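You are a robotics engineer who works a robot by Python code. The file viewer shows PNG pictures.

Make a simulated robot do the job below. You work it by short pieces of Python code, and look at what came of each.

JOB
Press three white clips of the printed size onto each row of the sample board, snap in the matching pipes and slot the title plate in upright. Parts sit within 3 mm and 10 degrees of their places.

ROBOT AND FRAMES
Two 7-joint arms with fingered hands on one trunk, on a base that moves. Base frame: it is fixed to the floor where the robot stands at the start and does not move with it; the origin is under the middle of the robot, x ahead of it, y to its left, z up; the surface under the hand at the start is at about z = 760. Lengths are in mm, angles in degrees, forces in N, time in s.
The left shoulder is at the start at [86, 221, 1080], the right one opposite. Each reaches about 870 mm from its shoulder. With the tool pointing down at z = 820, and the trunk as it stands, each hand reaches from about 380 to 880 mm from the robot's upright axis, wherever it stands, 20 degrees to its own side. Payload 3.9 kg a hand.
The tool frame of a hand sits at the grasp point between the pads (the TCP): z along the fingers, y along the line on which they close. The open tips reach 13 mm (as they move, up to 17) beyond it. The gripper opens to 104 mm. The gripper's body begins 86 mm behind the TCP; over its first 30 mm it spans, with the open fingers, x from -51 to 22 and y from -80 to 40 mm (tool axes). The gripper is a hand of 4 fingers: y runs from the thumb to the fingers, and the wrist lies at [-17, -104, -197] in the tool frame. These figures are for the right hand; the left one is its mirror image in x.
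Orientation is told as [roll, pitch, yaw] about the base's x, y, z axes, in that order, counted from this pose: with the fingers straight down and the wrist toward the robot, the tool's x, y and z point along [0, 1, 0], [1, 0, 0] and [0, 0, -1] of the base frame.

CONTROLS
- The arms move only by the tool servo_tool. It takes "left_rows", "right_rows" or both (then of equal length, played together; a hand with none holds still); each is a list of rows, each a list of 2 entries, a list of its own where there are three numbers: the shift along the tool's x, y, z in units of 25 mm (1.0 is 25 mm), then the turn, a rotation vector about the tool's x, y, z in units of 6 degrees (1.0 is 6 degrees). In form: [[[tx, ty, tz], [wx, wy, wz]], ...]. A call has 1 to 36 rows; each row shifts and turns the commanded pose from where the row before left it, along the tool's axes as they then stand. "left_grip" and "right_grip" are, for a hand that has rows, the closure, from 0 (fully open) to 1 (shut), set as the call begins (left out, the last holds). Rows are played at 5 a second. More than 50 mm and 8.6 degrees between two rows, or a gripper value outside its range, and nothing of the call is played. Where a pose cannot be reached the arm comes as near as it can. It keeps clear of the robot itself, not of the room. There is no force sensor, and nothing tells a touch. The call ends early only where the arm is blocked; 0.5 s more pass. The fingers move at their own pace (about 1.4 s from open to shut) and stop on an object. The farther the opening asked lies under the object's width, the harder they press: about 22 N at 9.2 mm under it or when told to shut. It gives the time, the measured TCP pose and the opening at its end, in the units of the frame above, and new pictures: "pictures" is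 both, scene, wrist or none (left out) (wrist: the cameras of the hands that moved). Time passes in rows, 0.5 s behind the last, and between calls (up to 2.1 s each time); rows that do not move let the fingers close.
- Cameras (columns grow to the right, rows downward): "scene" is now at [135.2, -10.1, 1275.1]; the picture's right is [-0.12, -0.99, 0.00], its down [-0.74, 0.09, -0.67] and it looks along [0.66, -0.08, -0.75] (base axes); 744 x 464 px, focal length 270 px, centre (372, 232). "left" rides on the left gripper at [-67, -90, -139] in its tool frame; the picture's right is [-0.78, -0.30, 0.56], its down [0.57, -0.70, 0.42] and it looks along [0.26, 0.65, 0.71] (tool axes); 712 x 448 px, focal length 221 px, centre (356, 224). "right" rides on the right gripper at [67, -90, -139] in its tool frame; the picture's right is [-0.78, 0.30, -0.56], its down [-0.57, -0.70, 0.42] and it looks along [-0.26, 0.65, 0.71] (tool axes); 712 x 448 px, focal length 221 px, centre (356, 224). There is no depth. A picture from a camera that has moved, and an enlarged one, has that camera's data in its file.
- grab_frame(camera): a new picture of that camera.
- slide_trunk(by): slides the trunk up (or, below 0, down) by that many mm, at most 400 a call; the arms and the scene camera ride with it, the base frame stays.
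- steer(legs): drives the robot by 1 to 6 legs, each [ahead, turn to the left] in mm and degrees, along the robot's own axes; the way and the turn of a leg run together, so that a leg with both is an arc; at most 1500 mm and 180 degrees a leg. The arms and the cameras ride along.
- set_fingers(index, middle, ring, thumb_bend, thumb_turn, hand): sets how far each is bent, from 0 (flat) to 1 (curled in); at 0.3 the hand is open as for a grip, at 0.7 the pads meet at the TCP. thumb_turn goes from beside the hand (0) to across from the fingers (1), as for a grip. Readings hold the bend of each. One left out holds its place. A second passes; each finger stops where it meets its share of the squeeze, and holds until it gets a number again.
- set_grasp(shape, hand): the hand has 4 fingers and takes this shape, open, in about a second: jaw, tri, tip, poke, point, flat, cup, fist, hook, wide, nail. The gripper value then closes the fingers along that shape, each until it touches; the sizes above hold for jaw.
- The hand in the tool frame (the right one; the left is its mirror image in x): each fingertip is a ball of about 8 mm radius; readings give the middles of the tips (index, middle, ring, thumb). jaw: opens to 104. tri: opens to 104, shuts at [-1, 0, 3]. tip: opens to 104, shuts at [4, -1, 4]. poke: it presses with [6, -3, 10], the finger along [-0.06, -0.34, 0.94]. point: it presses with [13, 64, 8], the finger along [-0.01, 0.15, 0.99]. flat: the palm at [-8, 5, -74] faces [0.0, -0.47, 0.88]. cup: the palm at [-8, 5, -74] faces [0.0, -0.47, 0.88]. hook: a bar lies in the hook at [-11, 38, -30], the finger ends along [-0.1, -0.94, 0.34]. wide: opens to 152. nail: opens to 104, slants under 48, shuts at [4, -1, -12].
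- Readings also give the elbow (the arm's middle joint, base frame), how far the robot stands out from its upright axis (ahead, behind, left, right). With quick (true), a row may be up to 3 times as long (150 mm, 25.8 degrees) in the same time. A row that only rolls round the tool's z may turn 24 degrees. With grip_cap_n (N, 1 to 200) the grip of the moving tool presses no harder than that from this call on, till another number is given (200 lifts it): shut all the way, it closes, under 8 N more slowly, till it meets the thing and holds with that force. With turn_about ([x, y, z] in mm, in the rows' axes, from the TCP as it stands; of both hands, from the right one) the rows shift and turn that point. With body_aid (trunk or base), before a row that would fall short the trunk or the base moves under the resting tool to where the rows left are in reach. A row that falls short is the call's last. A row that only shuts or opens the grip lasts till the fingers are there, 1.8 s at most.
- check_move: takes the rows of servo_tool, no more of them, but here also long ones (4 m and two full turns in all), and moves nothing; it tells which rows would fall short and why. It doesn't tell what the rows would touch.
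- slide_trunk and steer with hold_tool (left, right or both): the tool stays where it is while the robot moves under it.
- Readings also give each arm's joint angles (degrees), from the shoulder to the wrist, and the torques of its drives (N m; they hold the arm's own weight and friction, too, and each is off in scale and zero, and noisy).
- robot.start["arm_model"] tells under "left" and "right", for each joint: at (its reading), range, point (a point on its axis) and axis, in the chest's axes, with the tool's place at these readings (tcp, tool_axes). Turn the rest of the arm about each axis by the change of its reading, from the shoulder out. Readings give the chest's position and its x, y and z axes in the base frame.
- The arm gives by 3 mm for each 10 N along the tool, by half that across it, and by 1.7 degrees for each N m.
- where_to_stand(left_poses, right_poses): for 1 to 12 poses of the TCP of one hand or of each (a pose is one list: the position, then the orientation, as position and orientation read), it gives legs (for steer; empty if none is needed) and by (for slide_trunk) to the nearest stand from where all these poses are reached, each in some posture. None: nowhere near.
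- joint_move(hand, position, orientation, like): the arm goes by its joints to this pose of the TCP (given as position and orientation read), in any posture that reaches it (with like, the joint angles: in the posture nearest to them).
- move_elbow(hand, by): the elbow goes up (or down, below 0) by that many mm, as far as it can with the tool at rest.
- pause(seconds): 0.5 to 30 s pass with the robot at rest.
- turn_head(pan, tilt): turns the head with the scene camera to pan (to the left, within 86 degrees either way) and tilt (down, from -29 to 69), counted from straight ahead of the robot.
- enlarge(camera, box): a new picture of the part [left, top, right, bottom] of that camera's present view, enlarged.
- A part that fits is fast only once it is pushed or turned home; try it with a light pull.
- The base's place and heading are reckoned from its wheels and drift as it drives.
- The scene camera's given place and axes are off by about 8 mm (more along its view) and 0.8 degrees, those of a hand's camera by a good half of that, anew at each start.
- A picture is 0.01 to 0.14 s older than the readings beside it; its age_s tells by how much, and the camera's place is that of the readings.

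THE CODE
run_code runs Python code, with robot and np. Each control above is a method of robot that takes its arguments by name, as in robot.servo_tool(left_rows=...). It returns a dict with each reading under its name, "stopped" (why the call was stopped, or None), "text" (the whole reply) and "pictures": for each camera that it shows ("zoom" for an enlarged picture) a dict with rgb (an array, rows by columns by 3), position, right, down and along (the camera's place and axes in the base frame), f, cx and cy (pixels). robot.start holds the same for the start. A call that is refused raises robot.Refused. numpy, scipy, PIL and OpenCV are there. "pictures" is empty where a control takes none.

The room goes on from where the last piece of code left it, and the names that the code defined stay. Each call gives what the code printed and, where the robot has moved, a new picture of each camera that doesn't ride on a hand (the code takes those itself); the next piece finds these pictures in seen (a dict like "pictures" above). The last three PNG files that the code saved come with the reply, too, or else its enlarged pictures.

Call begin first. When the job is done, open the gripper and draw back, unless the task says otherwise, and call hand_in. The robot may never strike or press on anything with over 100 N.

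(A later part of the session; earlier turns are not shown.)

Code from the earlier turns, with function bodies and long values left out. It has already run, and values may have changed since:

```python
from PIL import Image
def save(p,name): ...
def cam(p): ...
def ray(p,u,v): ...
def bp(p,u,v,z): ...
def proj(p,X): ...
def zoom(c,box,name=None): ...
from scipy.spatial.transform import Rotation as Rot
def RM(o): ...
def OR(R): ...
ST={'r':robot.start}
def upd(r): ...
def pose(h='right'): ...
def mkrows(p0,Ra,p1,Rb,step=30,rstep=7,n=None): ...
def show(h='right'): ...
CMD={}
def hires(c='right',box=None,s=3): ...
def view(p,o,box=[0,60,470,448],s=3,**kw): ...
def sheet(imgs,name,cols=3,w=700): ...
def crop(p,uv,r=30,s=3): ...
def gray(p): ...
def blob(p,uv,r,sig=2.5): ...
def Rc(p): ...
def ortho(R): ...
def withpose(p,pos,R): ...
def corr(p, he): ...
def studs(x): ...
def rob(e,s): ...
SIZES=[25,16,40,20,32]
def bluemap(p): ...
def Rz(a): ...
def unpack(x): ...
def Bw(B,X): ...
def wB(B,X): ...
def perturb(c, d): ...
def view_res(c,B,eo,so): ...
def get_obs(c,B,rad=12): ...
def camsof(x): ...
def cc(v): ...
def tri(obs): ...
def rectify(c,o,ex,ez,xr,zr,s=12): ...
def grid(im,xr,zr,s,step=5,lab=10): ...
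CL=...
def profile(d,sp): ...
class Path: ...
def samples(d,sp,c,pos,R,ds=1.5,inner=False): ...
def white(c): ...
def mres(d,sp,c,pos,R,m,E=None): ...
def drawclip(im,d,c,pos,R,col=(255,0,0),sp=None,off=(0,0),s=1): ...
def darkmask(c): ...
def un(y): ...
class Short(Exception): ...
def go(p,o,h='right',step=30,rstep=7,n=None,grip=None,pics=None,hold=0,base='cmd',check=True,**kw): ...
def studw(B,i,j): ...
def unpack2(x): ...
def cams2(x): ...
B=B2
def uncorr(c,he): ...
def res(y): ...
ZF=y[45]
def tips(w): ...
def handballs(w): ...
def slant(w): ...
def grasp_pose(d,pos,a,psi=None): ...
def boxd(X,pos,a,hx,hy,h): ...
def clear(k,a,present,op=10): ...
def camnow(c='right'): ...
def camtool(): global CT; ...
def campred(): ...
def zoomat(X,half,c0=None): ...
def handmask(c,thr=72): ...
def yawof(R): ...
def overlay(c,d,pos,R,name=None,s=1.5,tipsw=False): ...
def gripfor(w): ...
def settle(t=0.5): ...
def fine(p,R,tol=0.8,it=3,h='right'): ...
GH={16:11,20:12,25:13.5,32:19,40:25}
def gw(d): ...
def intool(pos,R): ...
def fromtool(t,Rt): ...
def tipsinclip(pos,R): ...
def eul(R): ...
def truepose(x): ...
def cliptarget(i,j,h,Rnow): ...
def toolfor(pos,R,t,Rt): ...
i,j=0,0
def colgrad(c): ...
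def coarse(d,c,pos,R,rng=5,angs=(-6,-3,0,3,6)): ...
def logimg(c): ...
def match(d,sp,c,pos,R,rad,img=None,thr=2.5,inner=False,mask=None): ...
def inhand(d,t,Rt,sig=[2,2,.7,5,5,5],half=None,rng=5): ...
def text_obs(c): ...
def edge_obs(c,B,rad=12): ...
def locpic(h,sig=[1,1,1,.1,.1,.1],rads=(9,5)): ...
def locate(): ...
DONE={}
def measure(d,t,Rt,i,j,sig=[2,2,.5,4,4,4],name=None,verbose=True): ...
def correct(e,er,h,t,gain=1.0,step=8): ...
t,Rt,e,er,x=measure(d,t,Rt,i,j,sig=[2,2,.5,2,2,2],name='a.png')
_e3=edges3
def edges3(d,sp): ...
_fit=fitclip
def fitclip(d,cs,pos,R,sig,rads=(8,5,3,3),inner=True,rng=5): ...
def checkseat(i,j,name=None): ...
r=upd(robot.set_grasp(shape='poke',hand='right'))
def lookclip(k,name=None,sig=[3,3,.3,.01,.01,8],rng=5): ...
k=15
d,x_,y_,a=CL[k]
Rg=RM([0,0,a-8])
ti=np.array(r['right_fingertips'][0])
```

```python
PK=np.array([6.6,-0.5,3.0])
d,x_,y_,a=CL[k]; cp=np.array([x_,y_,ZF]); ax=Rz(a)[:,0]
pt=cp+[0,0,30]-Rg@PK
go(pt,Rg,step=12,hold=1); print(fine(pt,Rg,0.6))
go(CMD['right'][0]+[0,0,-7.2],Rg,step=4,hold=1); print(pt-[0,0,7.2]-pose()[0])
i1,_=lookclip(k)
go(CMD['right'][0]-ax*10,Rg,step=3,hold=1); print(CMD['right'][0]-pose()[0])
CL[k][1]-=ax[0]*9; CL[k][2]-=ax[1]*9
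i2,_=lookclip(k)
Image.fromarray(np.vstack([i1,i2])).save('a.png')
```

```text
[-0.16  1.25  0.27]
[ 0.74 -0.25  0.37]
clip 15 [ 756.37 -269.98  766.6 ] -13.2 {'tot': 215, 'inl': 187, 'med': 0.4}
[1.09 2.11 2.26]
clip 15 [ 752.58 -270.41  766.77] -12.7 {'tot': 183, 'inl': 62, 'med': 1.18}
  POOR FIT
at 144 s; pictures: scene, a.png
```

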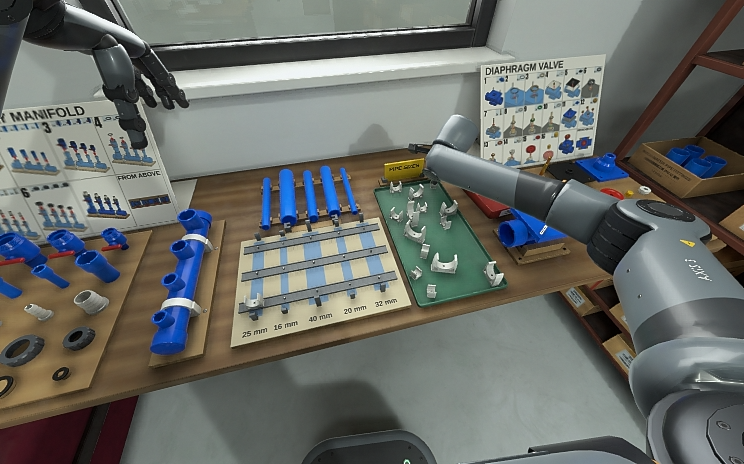

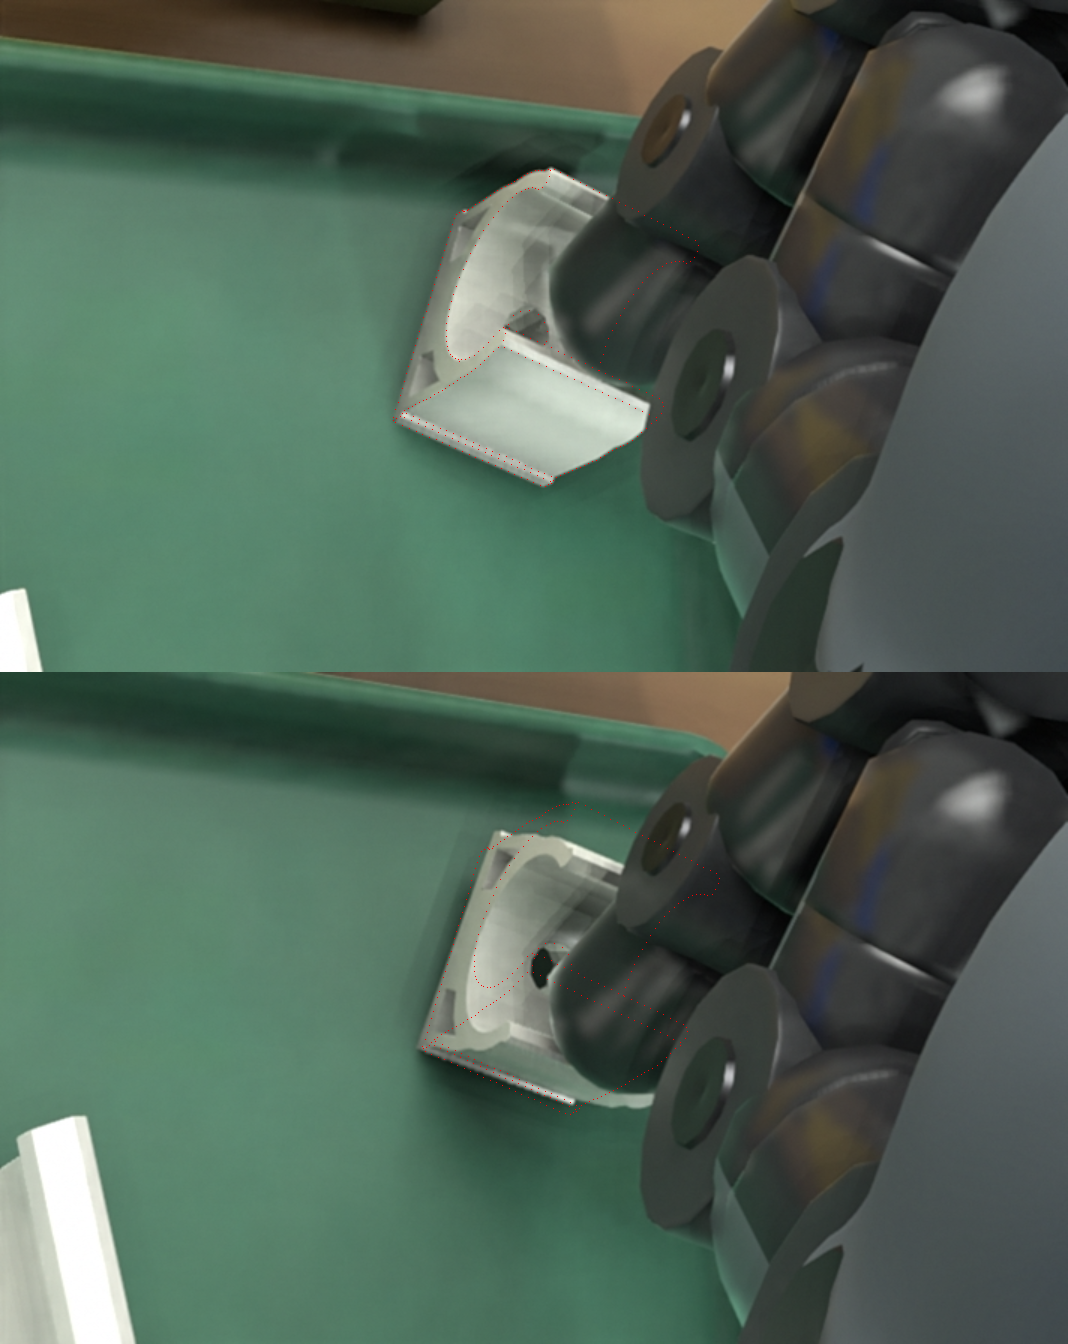

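```python
c=zoomat(np.array([750,-269,ZF+8]),30); best=None
for tl in (10,20,30):
    for sh in (2,5):
        piv=np.array([756.3,-270,ZF])-ax*(10.5+sh); Rr=Rz(a)@Rot.from_euler('y',-tl,degrees=True).as_matrix(); pos=piv+Rr@[10.5,0,0]
        o=fitclip(16,c,pos,Rr,[3,3,1,5,10,5],rng=3)
        if best is None or o[2]['inl']/o[2]['tot']>best[2]['inl']/best[2]['tot']: best=o
pos,R,info=best; print(pos,eul(R),info,'front edge',pos+R@[-10.5,0,0]); overlay(c,16,pos,R,'a.png'); print(tipsinclip(pos,R),ST['r']['right_fingertips'],pose()[0])
```

```text
[ 752.71 -269.15  770.14] [ -0.16 -19.58  -8.54] {'tot': 213, 'inl': 194, 'med': 0.24} front edge [ 742.93 -267.69  766.63]
[[-2.65 -0.77 19.23]
 [ 9.95  0.54 60.5 ]] [[6.6, -0.9, 3.0], [-11.2, -3.5, -46.5], [-30.0, -6.8, -53.7], [7.4, -3.2, -40.1]] [ 742.2 -275.   790.4]
at 144 s; pictures: a.png
```

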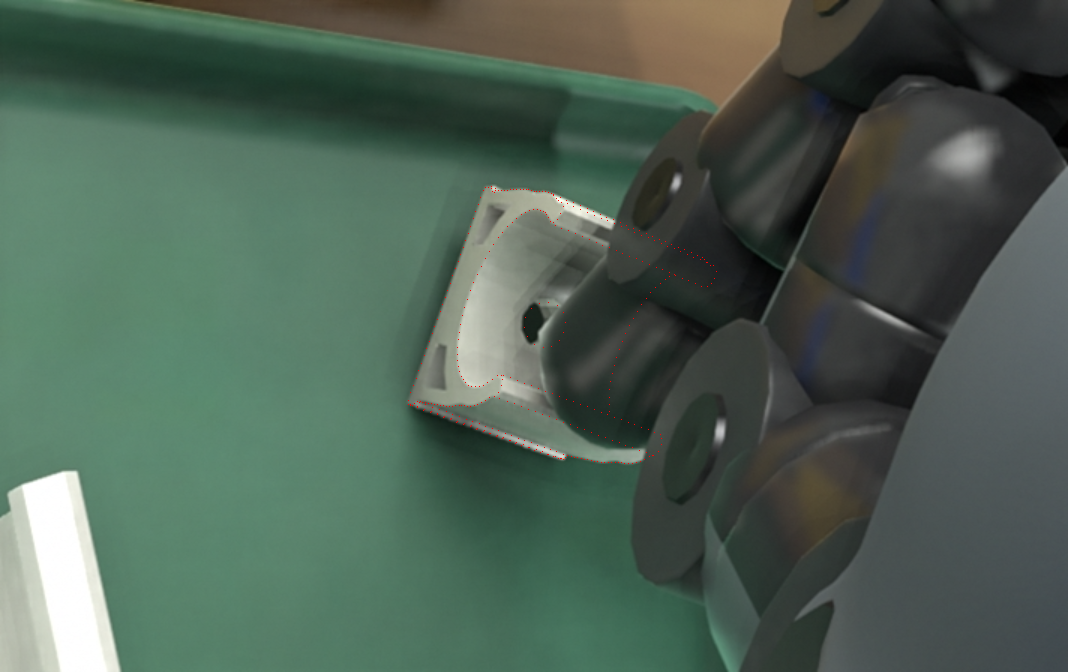

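```python
for n in range(2):
    t,Rt=intool(pos,R)
    go(CMD['right'][0]-ax*4+[0,0,0.5],Rg,step=2,hold=1); print(CMD['right'][0]-pose()[0])
    t,Rt,c,pos,R,info=inhand(16,t,Rt,[3,3,2,5,10,5]); print(pos,eul(R),info,'front edge',pos+R@[-10.5,0,0],tipsinclip(pos,R)[0])
    if eul(R)[1]<-27: break
overlay(c,16,pos,R,'a.png');
```

```text
[-0.01  0.93  1.26]
[ 752.1  -267.9   771.53] [ -0.07 -23.56 -12.34] {'tot': 206, 'inl': 181, 'med': 0.23} front edge [ 742.7  -265.84  767.34] [-3.33 -0.98 20.37]
[-0.4   0.64  1.26]
[ 751.03 -270.25  773.13] [ -0.37 -29.1  -12.29] {'tot': 196, 'inl': 168, 'med': 0.27} front edge [ 742.06 -268.3   768.02] [-4.61  1.87 21.16]
at 146 s; pictures: scene, a.png
```

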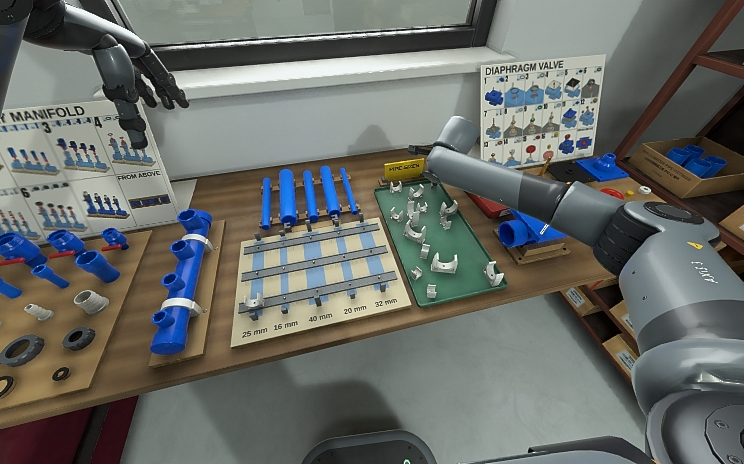

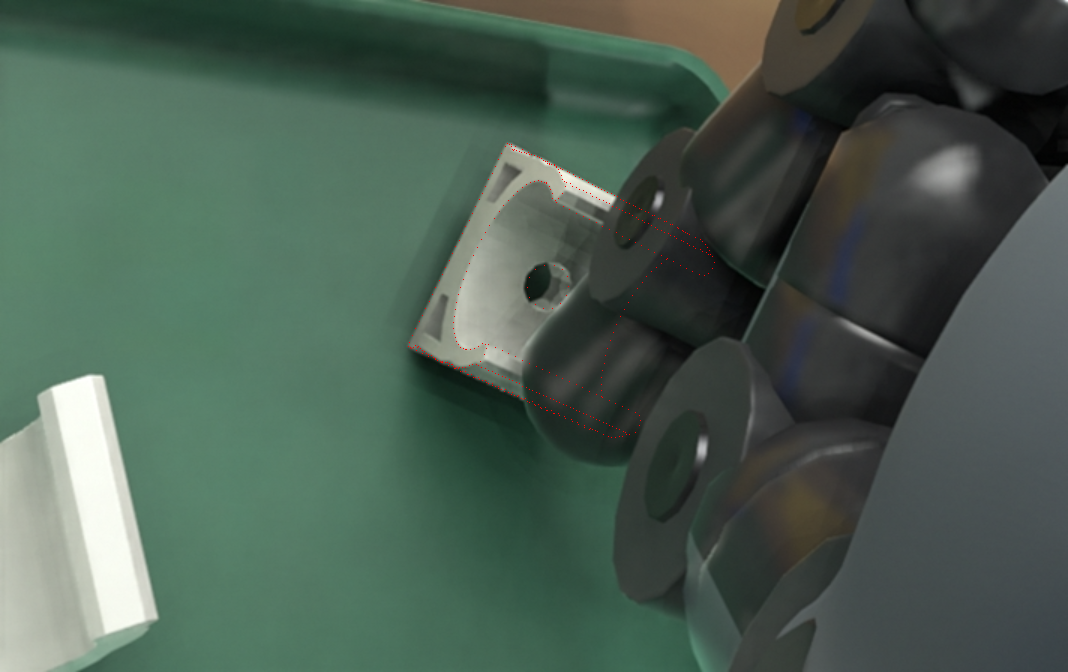

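```python
go(CMD['right'][0]+ax*13+[0,0,1],Rg,step=2.5,hold=1)
go(CMD['right'][0]+[0,0,30],Rg,step=6,hold=1)
CL[15]=[16,752.5,-269.5,-12]; lookclip(15,'a.png')
# touch the floor at a free spot
spot=np.array([700,-255,ZF]); 
go(spot+[0,0,55]-Rg@PK,Rg); 
for k2 in (11,13): print(k2,CL[k2])
spot=np.array([712,-258,ZF])
go(spot+[0,0,14]-Rg@PK,Rg,step=10,hold=1)
for n in range(9):
    go(CMD['right'][0]+[0,0,-1.5],Rg,n=1,hold=2); r=ST['r']; print(round(CMD['right'][0][2]-ZF-3,1),round(pose()[0][2]-ZF-3,1),r['right_joint torques'][:4],r['right_fingertips'][0])
    if pose()[0][2]-CMD['right'][0][2]>2.2: break
c=zoomat(spot+[0,0,8],30); save(c,'b.png')
go(CMD['right'][0]+[0,0,50],Rg,step=12)
```

```text
clip 15 [ 755.46 -269.89  766.55] -12.4 {'tot': 281, 'inl': 260, 'med': 0.33}
11 [32, np.float64(635.7583672412377), np.float64(-278.8904021269809), np.float64(-80.87890799049504)]
13 [32, np.float64(708.9201673278707), np.float64(-206.5307863918326), np.float64(-68.55325686190632)]
12.5 12.1 [19.12, 6.37, 8.7, 2.36] [6.9, 0.0, 3.3]
11.0 10.6 [19.35, 7.06, 8.61, 2.41] [6.9, 0.0, 3.3]
9.5 9.9 [18.95, 6.67, 8.72, 2.43] [6.9, 0.0, 3.3]
8.0 8.3 [19.08, 6.72, 8.59, 2.43] [6.9, 0.0, 3.3]
6.5 7.2 [18.92, 7.3, 8.55, 2.44] [6.9, 0.0, 3.3]
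5.0 6.9 [17.71, 5.82, 7.51, 2.08] [6.9, 0.0, 3.3]
3.5 6.8 [15.29, 5.81, 6.28, 2.66] [6.9, 0.0, 3.3]
at 157 s; pictures: scene, a.png, b.png
```

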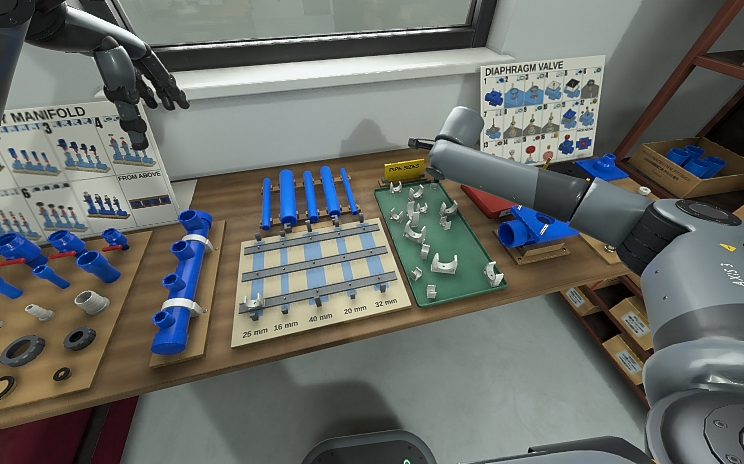

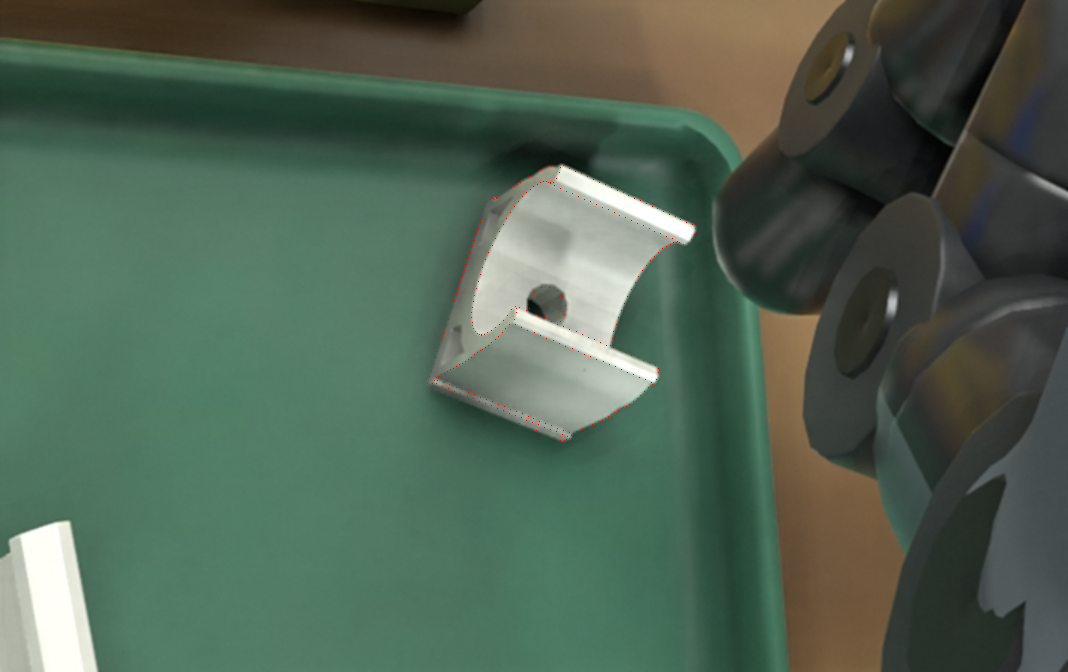

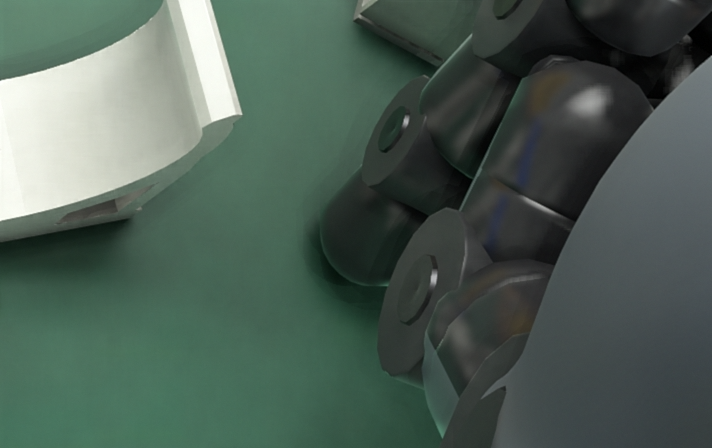

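```python
go(CMD['right'][0]+[-20,0,20],Rg)
r=upd(robot.set_grasp(shape='point',hand='right')); settle(1.5); r=ST['r']; print(r['right_fingertips'],r['right_bend'])
PT=np.array(r['right_fingertips'][0])
d,x_,y_,a=CL[15]; ax=Rz(a)[:,0]; Rg=RM([0,0,a])@Rot.from_euler('x',8,degrees=True).as_matrix(); print(Rg@[-0.01,0.15,0.99],OR(Rg))
go(np.array([x_,y_,ZF+45])-Rg@PT,Rg); settle(); show(); print(ST['r']['right_fingertips'][0])
lookclip(15,'a.png'); save(hires('right',[150,120,506,344],2),'b.png')
```

```text
[[12.9, 61.9, 0.0], [-11.4, -6.4, -55.6], [-30.6, -10.0, -62.5], [19.0, 30.4, -25.6]] [0.3, 1.0, 1.0, 1.0, 0.87]
[ 0.01 -0.01 -1.  ] [  0.     8.   -12.35]
t 162.3 right [692.2, -270.5, 820.5] [0.1, 7.9, -12.3] w 96.1 q [58.9, 59.2, -59.6, 87.9, 56.5, -68.7, 56.5] elb [293.6, -419.6, 1031.7]
[12.9, 61.9, 0.0]
clip 15 [ 755.76 -270.18  766.89] -12.0 {'tot': 195, 'inl': 167, 'med': 0.39}
at 162 s; pictures: scene, a.png, b.png
```

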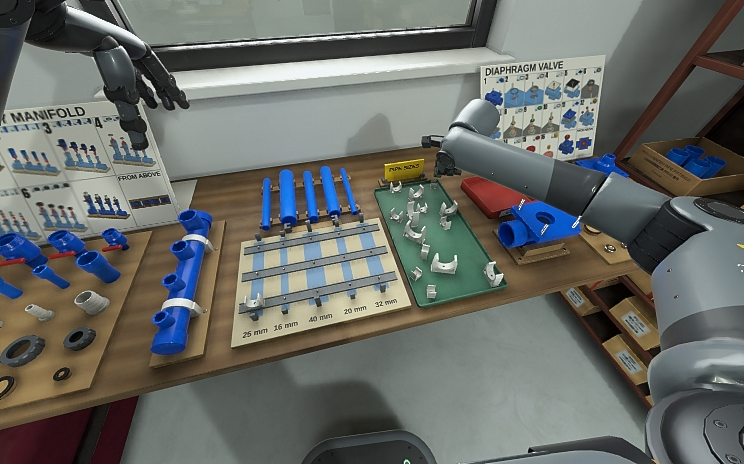

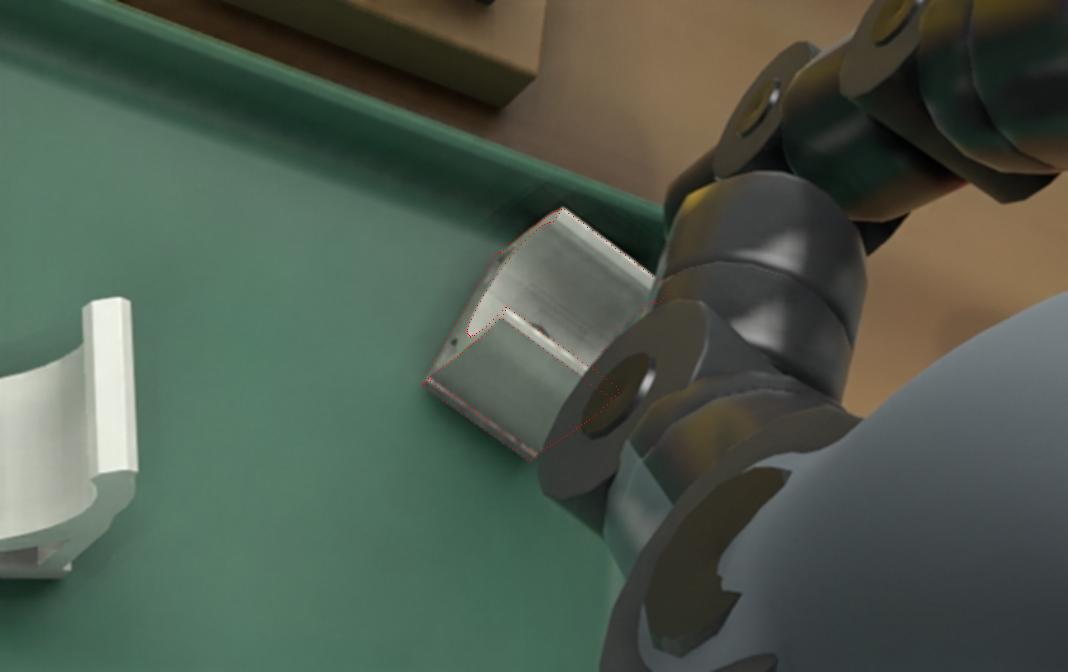

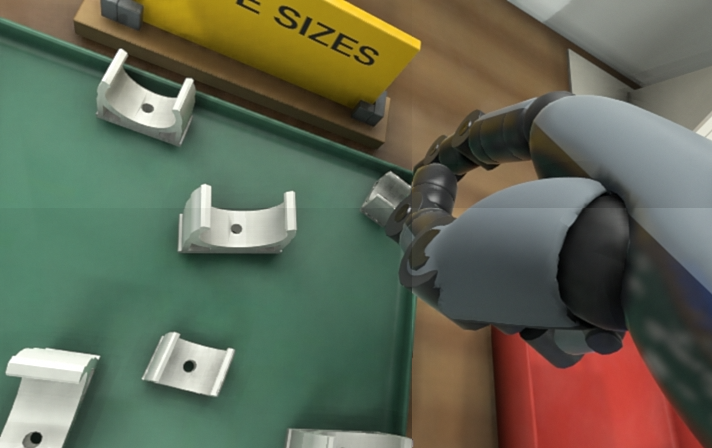

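```python
d,x_,y_,a=CL[15]; cp=np.array([x_,y_,ZF]); pt=cp+[0,0,27]-Rg@PT
go(pt,Rg,step=8,hold=1); print(fine(pt,Rg,0.6))
def tipw(): 
    p0,Ra=pose(); return p0+Ra@np.array(ST['r']['right_fingertips'][0])
z0=CMD['right'][0][2]-pose()[0][2]
for n in range(8):
    go(CMD['right'][0]+[0,0,-1.8],Rg,n=1,hold=2); r=ST['r']; print((tipw()-cp)@Rz(a),round(CMD['right'][0][2]-pose()[0][2]-z0,1),r['right_joint torques'][:4],r['right_fingertips'][0])
    if pose()[0][2]-CMD['right'][0][2]+z0>1.5: break
lookclip(15,'a.png');
```

```text
[-0.27 -0.17 -0.82]
[ 0.07  0.13 26.05] 0.1 [19.11, 6.6, 8.75, 1.94] [12.9, 61.9, 0.0]
[-0.35  0.66 25.45] -1.1 [19.14, 7.08, 8.88, 2.4] [12.9, 61.9, 0.0]
[-0.03  0.12 23.65] -1.1 [18.79, 7.66, 8.82, 2.3] [12.9, 61.9, 0.0]
[ 0.83  0.39 19.45] 1.3 [19.1, 6.79, 8.77, 2.18] [12.9, 61.9, 0.0]
[ 0.67  0.16 18.75] 0.2 [19.03, 6.85, 8.75, 2.23] [12.9, 61.9, 0.0]
[ 2.27 -0.63 17.35] -0.2 [18.94, 7.09, 8.71, 2.21] [12.9, 61.9, 0.0]
[ 0.69  0.06 15.05] 0.3 [18.74, 7.59, 8.97, 2.45] [12.9, 61.9, 0.0]
[ 1.    1.04 12.85] 0.7 [19.2, 6.83, 8.71, 2.19] [12.9, 61.9, 0.0]
clip 15 [ 755.27 -270.35  766.77] -11.5 {'tot': 134, 'inl': 118, 'med': 0.26}
at 170 s; pictures: scene, a.png
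```

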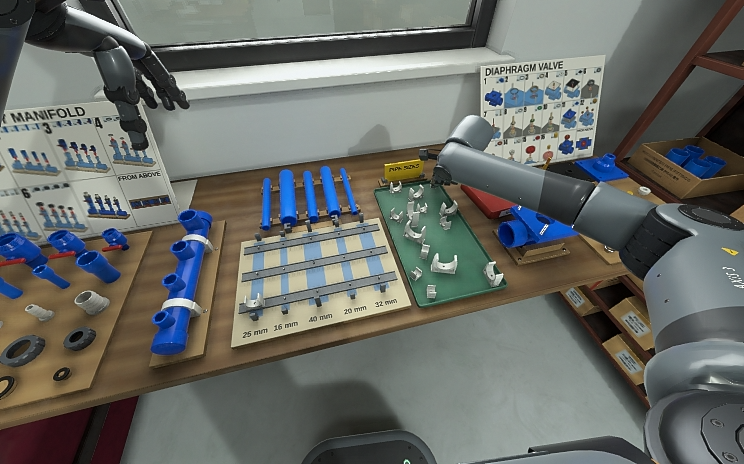

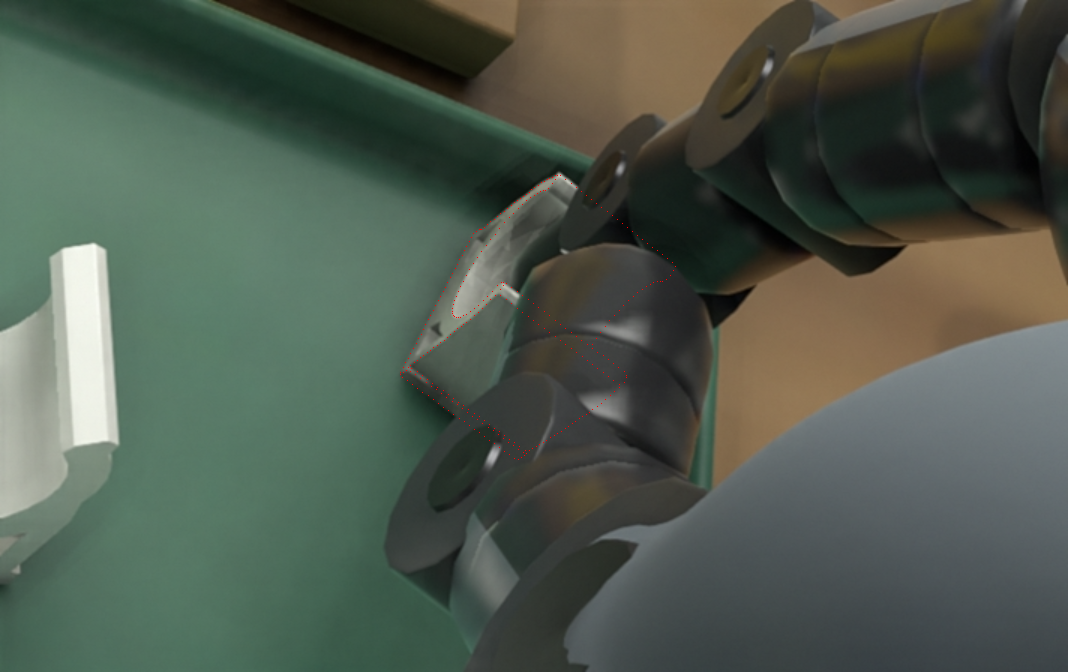

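```python
d,x_,y_,a=CL[15]; pos,R=np.array([x_,y_,ZF]),Rz(a)
for n in range(3):
    t,Rt=intool(pos,R)
    go(CMD['right'][0]-ax*7+[0,0,0.3*(n==0)],Rg,step=3,hold=1); print(CMD['right'][0]-pose()[0])
    t,Rt,c,pos,R,info=inhand(16,t,Rt,[3,3,2,5,10,5]); print(pos,eul(R),info,'front edge',pos+R@[-10.5,0,0],tipsinclip(pos,R)[0])
    if eul(R)[1]<-22: break
overlay(c,16,pos,R,'a.png');
```

```text
[-0.38  1.1   0.14]
[ 750.17 -268.67  767.7 ] [ -0.16  -0.   -12.03] {'tot': 178, 'inl': 119, 'med': 0.29} front edge [ 739.9  -266.48  767.7 ] [-0.59 -0.07 13.83]
[0.09 1.9  1.14]
[ 742.66 -268.54  766.62] [ -0.19  -0.5  -13.57] {'tot': 143, 'inl': 117, 'med': 0.22} front edge [ 732.45 -266.07  766.53] [-0.43  0.51 13.7 ]
[-0.15  2.6   2.54]
[ 735.49 -266.06  766.11] [ -0.16  -0.19 -14.76] {'tot': 180, 'inl': 117, 'med': 0.29} front edge [ 725.34 -263.38  766.08] [ 0.46 -0.97 12.8 ]
at 173 s; pictures: scene, a.png
```

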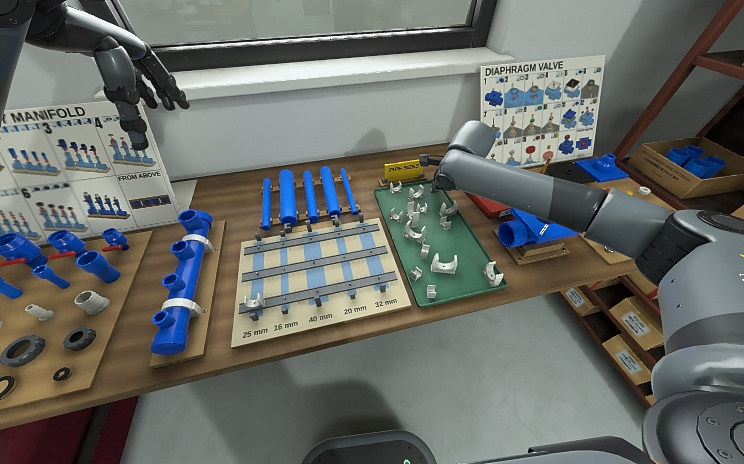

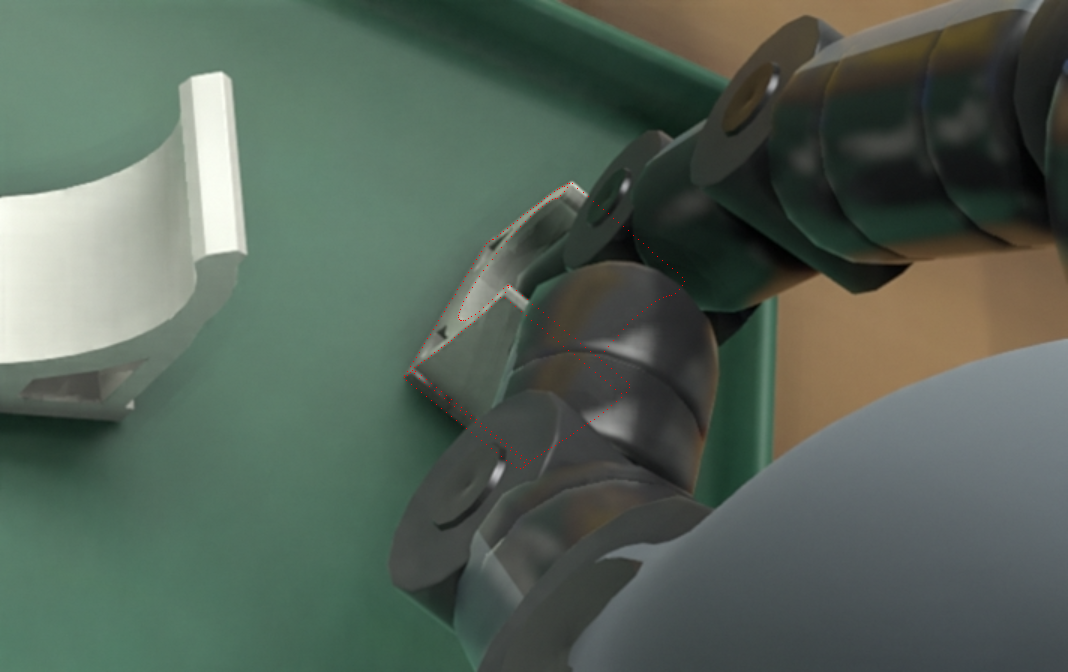

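```python
CL[15]=[16,pos[0],pos[1],yawof(R)]
go(CMD['right'][0]+ax*0.6+[0,0,14],Rg,step=3); go(CMD['right'][0]+[0,0,25],Rg,step=10,hold=1)
lookclip(15)
go(CMD['right'][0]+[0,0,35],Rg)
def setshape(sh,grip=None):
    upd(robot.set_grasp(shape=sh,hand='right'))
    if grip is not None: go(*CMD['right'],grip=grip,hold=1)
    settle(0.7)
def grasp_pose(d,pos,a):
    w=gw(d)-4; ti,tt=tips(w); R=RM([0,0,a-slant(w)]); return np.array(pos)+[0,0,GH[d]]-R@((ti+tt)/2),R
def approach(k,a,op=11,name=None):
    d=CL[k][0]; CL[k][3]=a
    pg,Rg=grasp_pose(d,[CL[k][1],CL[k][2],ZF],a); print('clear',clear(k,a,list(CL),op-3))
    p,Ra=CMD['right']
    if p[2]<865: go([p[0],p[1],868],Ra)
    go([pg[0],pg[1],max(868,0)],Rg,grip=gripfor(gw(d)+op-3))
    up=max(26,1.2*d-GH[d]+16)
    go(pg+[0,0,up],Rg,step=20,hold=2); im,info=lookclip(k,name)
    assert info['inl']>0.6*info['tot']
    for n in range(2):
        pg,Rg=grasp_pose(d,[CL[k][1],CL[k][2],ZF],CL[k][3]); e=pg+[0,0,up]-pose()[0]
        if abs(e).max()<1.0: break
        go(CMD['right'][0]+e*0.8,Rg,n=1,hold=2); lookclip(k,name)
    pg,Rg=grasp_pose(d,[CL[k][1],CL[k][2],ZF],CL[k][3]); e=pg-pose()[0]; e[:2]*=0.5
    go(CMD['right'][0]+e+[0,0,1],Rg,step=6,hold=2)
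    for n in range(3):
        im,info=lookclip(k,name); pg,Rg=grasp_pose(d,[CL[k][1],CL[k][2],ZF],CL[k][3]); e=pg-pose()[0]; ec=e@Rz(CL[k][3]); print('  err',ec)
        if abs(ec[0])<1.5 and abs(ec[1])<1.0 and -1.3<ec[2]<1.0: break
        go(CMD['right'][0]+e*0.7,Rg,n=1,hold=2)
    return im
def grab(k,name=None,**kw):
    d,x_,y_,a=CL[k]; t,Rt=intool(np.array([x_,y_,ZF]),Rz(a)); tz=t[2]
    r=go(*CMD['right'],grip=1.0,hold=4,**kw); print('w',r['right_gripper_width'],r['right_fingertips'][0],r['right_fingertips'][3])
    t,Rt,c,pos,R,info=inhand(d,t,Rt,[2,2,.3,3,3,4]); print('closed',t,eul(R),info)
    go(CMD['right'][0]+[0,0,15],CMD['right'][1],step=6); go(CMD['right'][0]+[0,0,45],CMD['right'][1],step=15,hold=1)
    t,Rt,c,pos,R,info=inhand(d,t,Rt,[2,2,.4,4,4,4]); print('lifted',t,eul(R),info,'w',ST['r']['right_gripper_width'],tipsinclip(pos,R).tolist() and np.round(tipsinclip(pos,R),1).tolist())
    overlay(c,d,pos,R,name); return t,Rt,info
setshape('tip',gripfor(30))
approach(15,CL[15][3],name='a.png'); show()
```

```text
clip 15 [ 734.65 -266.32  766.67] -15.0 {'tot': 203, 'inl': 173, 'med': 0.35}
clear (np.float64(4.6), 'rim')
clip 15 [ 736.14 -265.4   766.44] -14.8 {'tot': 270, 'inl': 237, 'med': 0.34}
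clip 15 [ 735.7  -265.84  766.58] -14.9 {'tot': 259, 'inl': 222, 'med': 0.29}
clip 15 [ 735.79 -266.25  766.56] -15.0 {'tot': 263, 'inl': 223, 'med': 0.31}
clip 15 [ 735.39 -266.12  766.61] -14.8 {'tot': 255, 'inl': 229, 'med': 0.25}
  err [-0.83  0.48  0.52]
t 185.8 right [735.0, -270.8, 780.8] [-0.1, -0.2, -29.1] w 27.3 q [60.2, 49.6, -66.1, 76.8, 40.9, -68.1, 77.6] elb [318.3, -379.5, 1003.9]
at 186 s; pictures: scene, a.png
```

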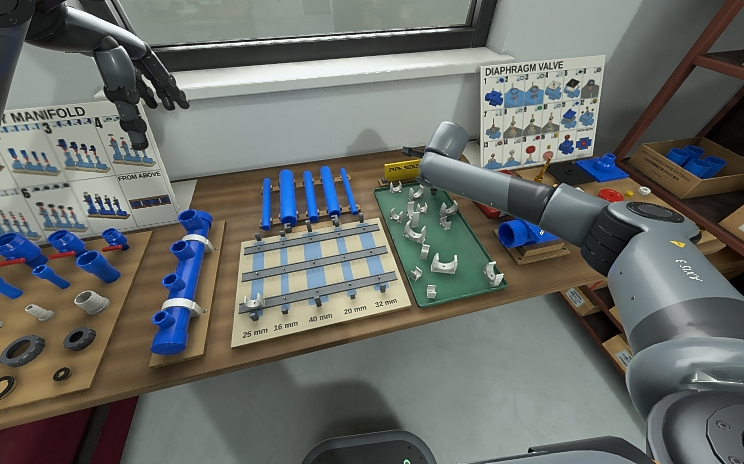

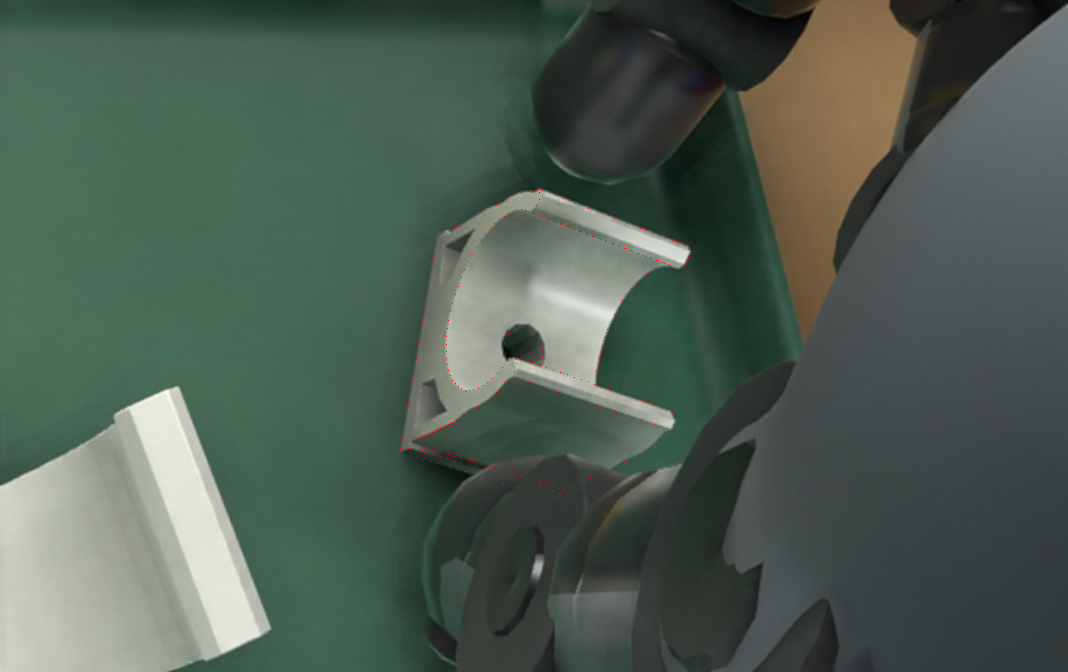

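```python
d=16; t,Rt,info=grab(15,'a.png')
def carry(d,t,Rt,i,j,h=None,name=None):
    p,Ra=CMD['right']; go([p[0],p[1],880],Ra)
    Rn=RM([0,0,87])@Rt; tp,tR=cliptarget(i,j,h or 22,Rn); pt,Rp=toolfor(tp,tR,t,Rt)
    go([(p[0]+pt[0])/2+20,(p[1]+pt[1])/2,890],[0,0,(OR(Ra)[2]+OR(Rp)[2])/2],step=35,rstep=8)
    go([pt[0],pt[1],880],Rp,step=35,rstep=8); go(pt+[0,0,20],Rp,step=20,hold=1)
    e=pt+[0,0,20]-pose()[0]; go(CMD['right'][0]+e*0.7-[0,0,20],Rp,step=10,hold=2); show()
    return measure(d,t,Rt,i,j,name=name)
if info['inl']>0.6*info['tot']:
    del CL[15]; i,j=0,1
    t,Rt,e,er,x=carry(d,t,Rt,i,j,name='b.png')
```

```text
w 12.8 [8.8, 11.3, 3.3] [-2.4, -16.3, 1.8]
closed [ 2.75 -2.17 13.87] [-0.55  0.17 -4.65] {'tot': 206, 'inl': 171, 'med': 0.24}
lifted [ 4.81 -3.46 14.66] [  0.21  -0.72 -11.82] {'tot': 217, 'inl': 155, 'med': 0.55} w 12.9 [[15.4, -0.5, 11.2], [-13.4, -0.4, 12.6]]
t 196.3 right [423.2, 134.8, 811.4] [-0.5, 0.2, 80.4] w 12.9 q [65.9, 36.2, -72.4, 118.4, 63.0, -55.5, 15.4] elb [348.3, -315.2, 1001.1]
clip-stud [ 0.15  1.04 21.03] rot [-0.17 -0.04 -0.04] | t [ 3.73 -3.12 15.32] {'tot': 197, 'inl': 162, 'med': 0.29} (59, 6, 6, 0.5, [0.04, 0.07, 0.09]) [0.47 0.55 0.51]
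at 196 s; pictures: scene, a.png, b.png
```

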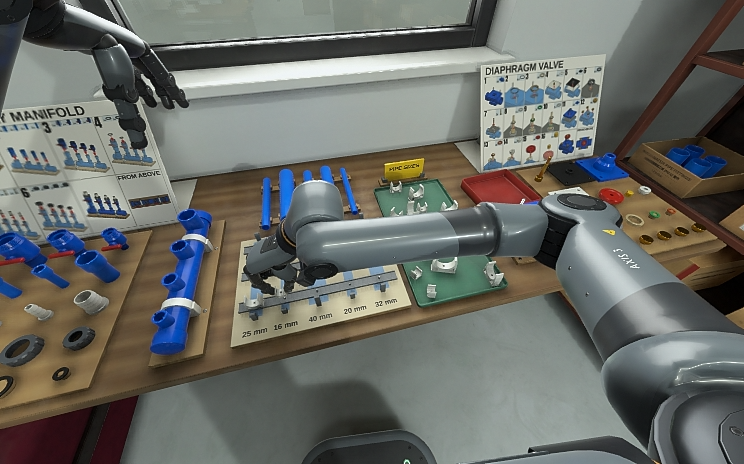

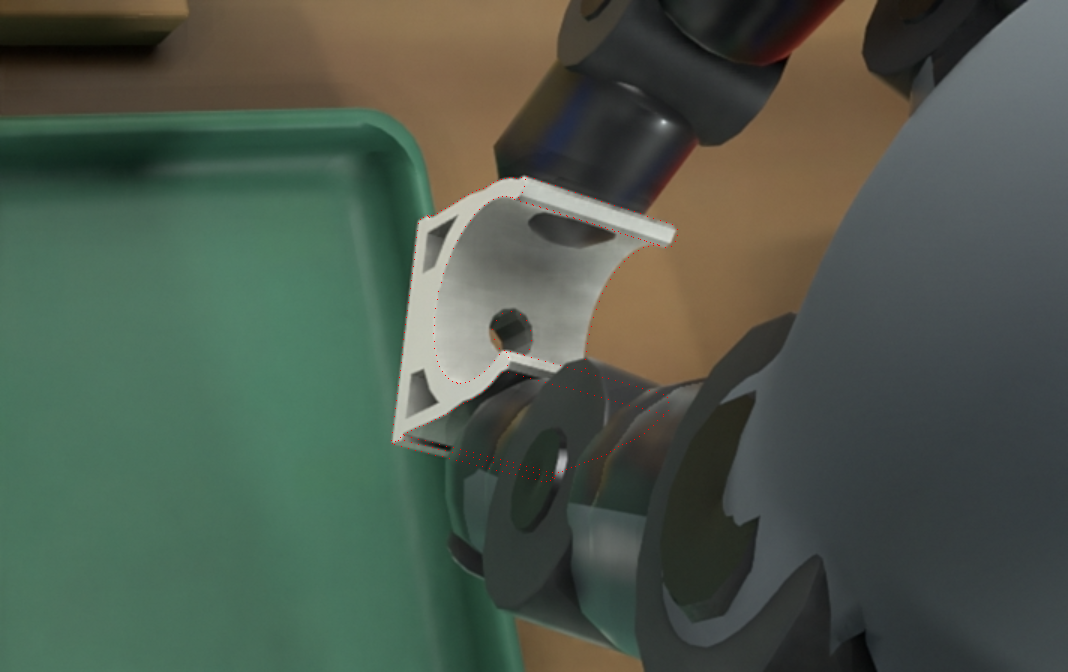

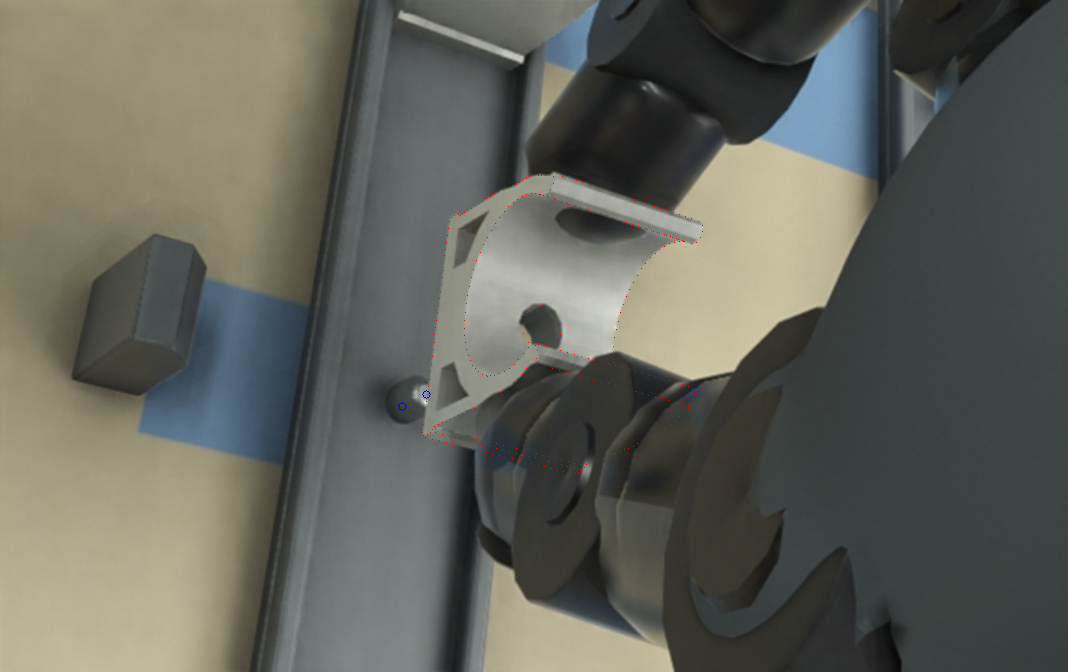

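```python
for key in B['tgt']: B['tgt'][key][2]=2.0
def reanchor(t,tz):
    ct=camtool()[0]; return ct+(t-ct)*(tz-ct[2])/(t[2]-ct[2])
def meas(d,t,Rt,i,j,tz,name=None):
    return measure(d,reanchor(t,tz),Rt,i,j,sig=[2,2,.15,4,4,4],name=name)
def insert(d,t,Rt,i,j,tz,name=None):
    hs=B['sh'][j]-2.0
    t,Rt,e,er,x=meas(d,t,Rt,i,j,tz)
    for n in range(7):
        correct(e,er*(abs(er)>0.6),hs+(4 if n==0 else 2.5),t,gain=0.9 if n==0 else 0.65); t,Rt,e,er,x=meas(d,t,Rt,i,j,tz,name)
        if np.hypot(e[0],e[1])<0.65 and abs(er).max()<1.5 and e[2]<hs+4: break
    else: print('NOT ALIGNED'); return False,t,Rt
    correct(e,er*0,hs-2,t,gain=0.6); t,Rt,e,er,x=meas(d,t,Rt,i,j,tz,name)
    if abs(er).max()>5 or np.hypot(e[0],e[1])>1.3: print('OFF'); return False,t,Rt
    zexp=pose()[0][2]+x[2]-e[2]; off0=CMD['right'][0][2]-pose()[0][2]
    correct(e,er*0,0.5,t,gain=0.5,step=3); t,Rt,e,er,x=meas(d,t,Rt,i,j,tz,name)
    if e[2]>2.6 or abs(er).max()>5 or np.hypot(e[0],e[1])>1.5: print('BLOCKED?'); return False,t,Rt
    return True,t,Rt
def presshome(dz=6.5,pull=2.5):
    p,Ra=CMD['right']; tq=lambda: ST['r']['right_joint torques'][:3]
    print('  before',pose()[0][2],round(p[2]-pose()[0][2],1),tq())
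    go(p+[0,0,-dz],Ra,step=2,hold=3); zs=pose()[0][2]; lag=CMD['right'][0][2]-zs; print('  pressed',zs,round(lag,1),tq())
    if lag>-3.5:
        go(CMD['right'][0]+[0,0,-(lag+5)],Ra,step=2,hold=3); zs=pose()[0][2]; lag=CMD['right'][0][2]-zs; print('  pressed',zs,round(lag,1),tq())
    go([p[0],p[1],zs+0.5+pull+0.5],Ra,step=2,hold=3); zp=pose()[0][2]; print('  pulled',zp,round(CMD['right'][0][2]-zp,1),tq())
    ok=zp-zs<1.8
    go([p[0],p[1],zp],Ra,step=2,hold=1); return ok
def release(d,i,j,k,name=None,op=6):
    go(*CMD['right'],grip=gripfor(gw(d)-2+op),hold=2)
    go(CMD['right'][0]+[0,0,45],CMD['right'][1],step=10,hold=2); DONE[(i,j)]=k
    return checkseat(i,j,name)
tz=14.0
ok,t,Rt=insert(d,t,Rt,i,j,tz,'a.png')
if ok:
    ok=presshome(); print('fast',ok)
    if ok: release(d,i,j,15,'b.png')
```

```text
clip-stud [-0.44  0.56 21.72] rot [ 0.04 -0.19 -0.35] | t [ 4.14 -3.76 14.13] {'tot': 198, 'inl': 149, 'med': 0.5} (60, 6, 6, 0.49, [0.04, 0.07, 0.09]) [0.47 0.55 0.52]
clip-stud [ 1.14 -0.13  7.53] rot [-0.19  0.21 -0.03] | t [ 3.77 -2.7  14.03] {'tot': 161, 'inl': 132, 'med': 0.31} (56, 4, 6, 0.4, [0.04, 0.05, 0.08]) [-1.12  0.12 -0.61]
clip-stud [-0.21 -0.1   8.4 ] rot [ 0.06  0.06 -0.24] | t [ 4.74 -2.86 14.12] {'tot': 190, 'inl': 158, 'med': 0.5} (57, 5, 6, 0.43, [0.04, 0.05, 0.08]) [0.58 0.37 0.32]
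clip-stud [-0.35 -0.11  1.99] rot [ 0.16  1.11 -0.19] | t [ 4.22 -3.08 14.08] {'tot': 152, 'inl': 127, 'med': 0.31} (56, 4, 6, 0.4, [0.04, 0.05, 0.07]) [-0.74  0.23  0.19]
clip-stud [-0.58 -0.08  1.4 ] rot [ 0.32  1.88 -1.11] | t [ 5.8  -3.18 14.08] {'tot': 176, 'inl': 131, 'med': 0.51} (56, 4, 6, 0.45, [0.04, 0.05, 0.07]) [0.01 1.05 0.05]
  before 791.5 0.5 [14.97, 1.74, 8.33]
  pressed 791.2 -5.7 [12.38, 1.8, 4.53]
  pulled 792.2 2.5 [16.64, 2.3, 10.48]
fast True
seat (0, 1) [-0.31 -0.02  0.23] [-0.02 -0.06 -1.04] {'tot': 286, 'inl': 218, 'med': 0.34} (66, 4, 6, 0.21, [0.06, 0.1, 0.1])
at 206 s; pictures: scene, a.png, b.png
```

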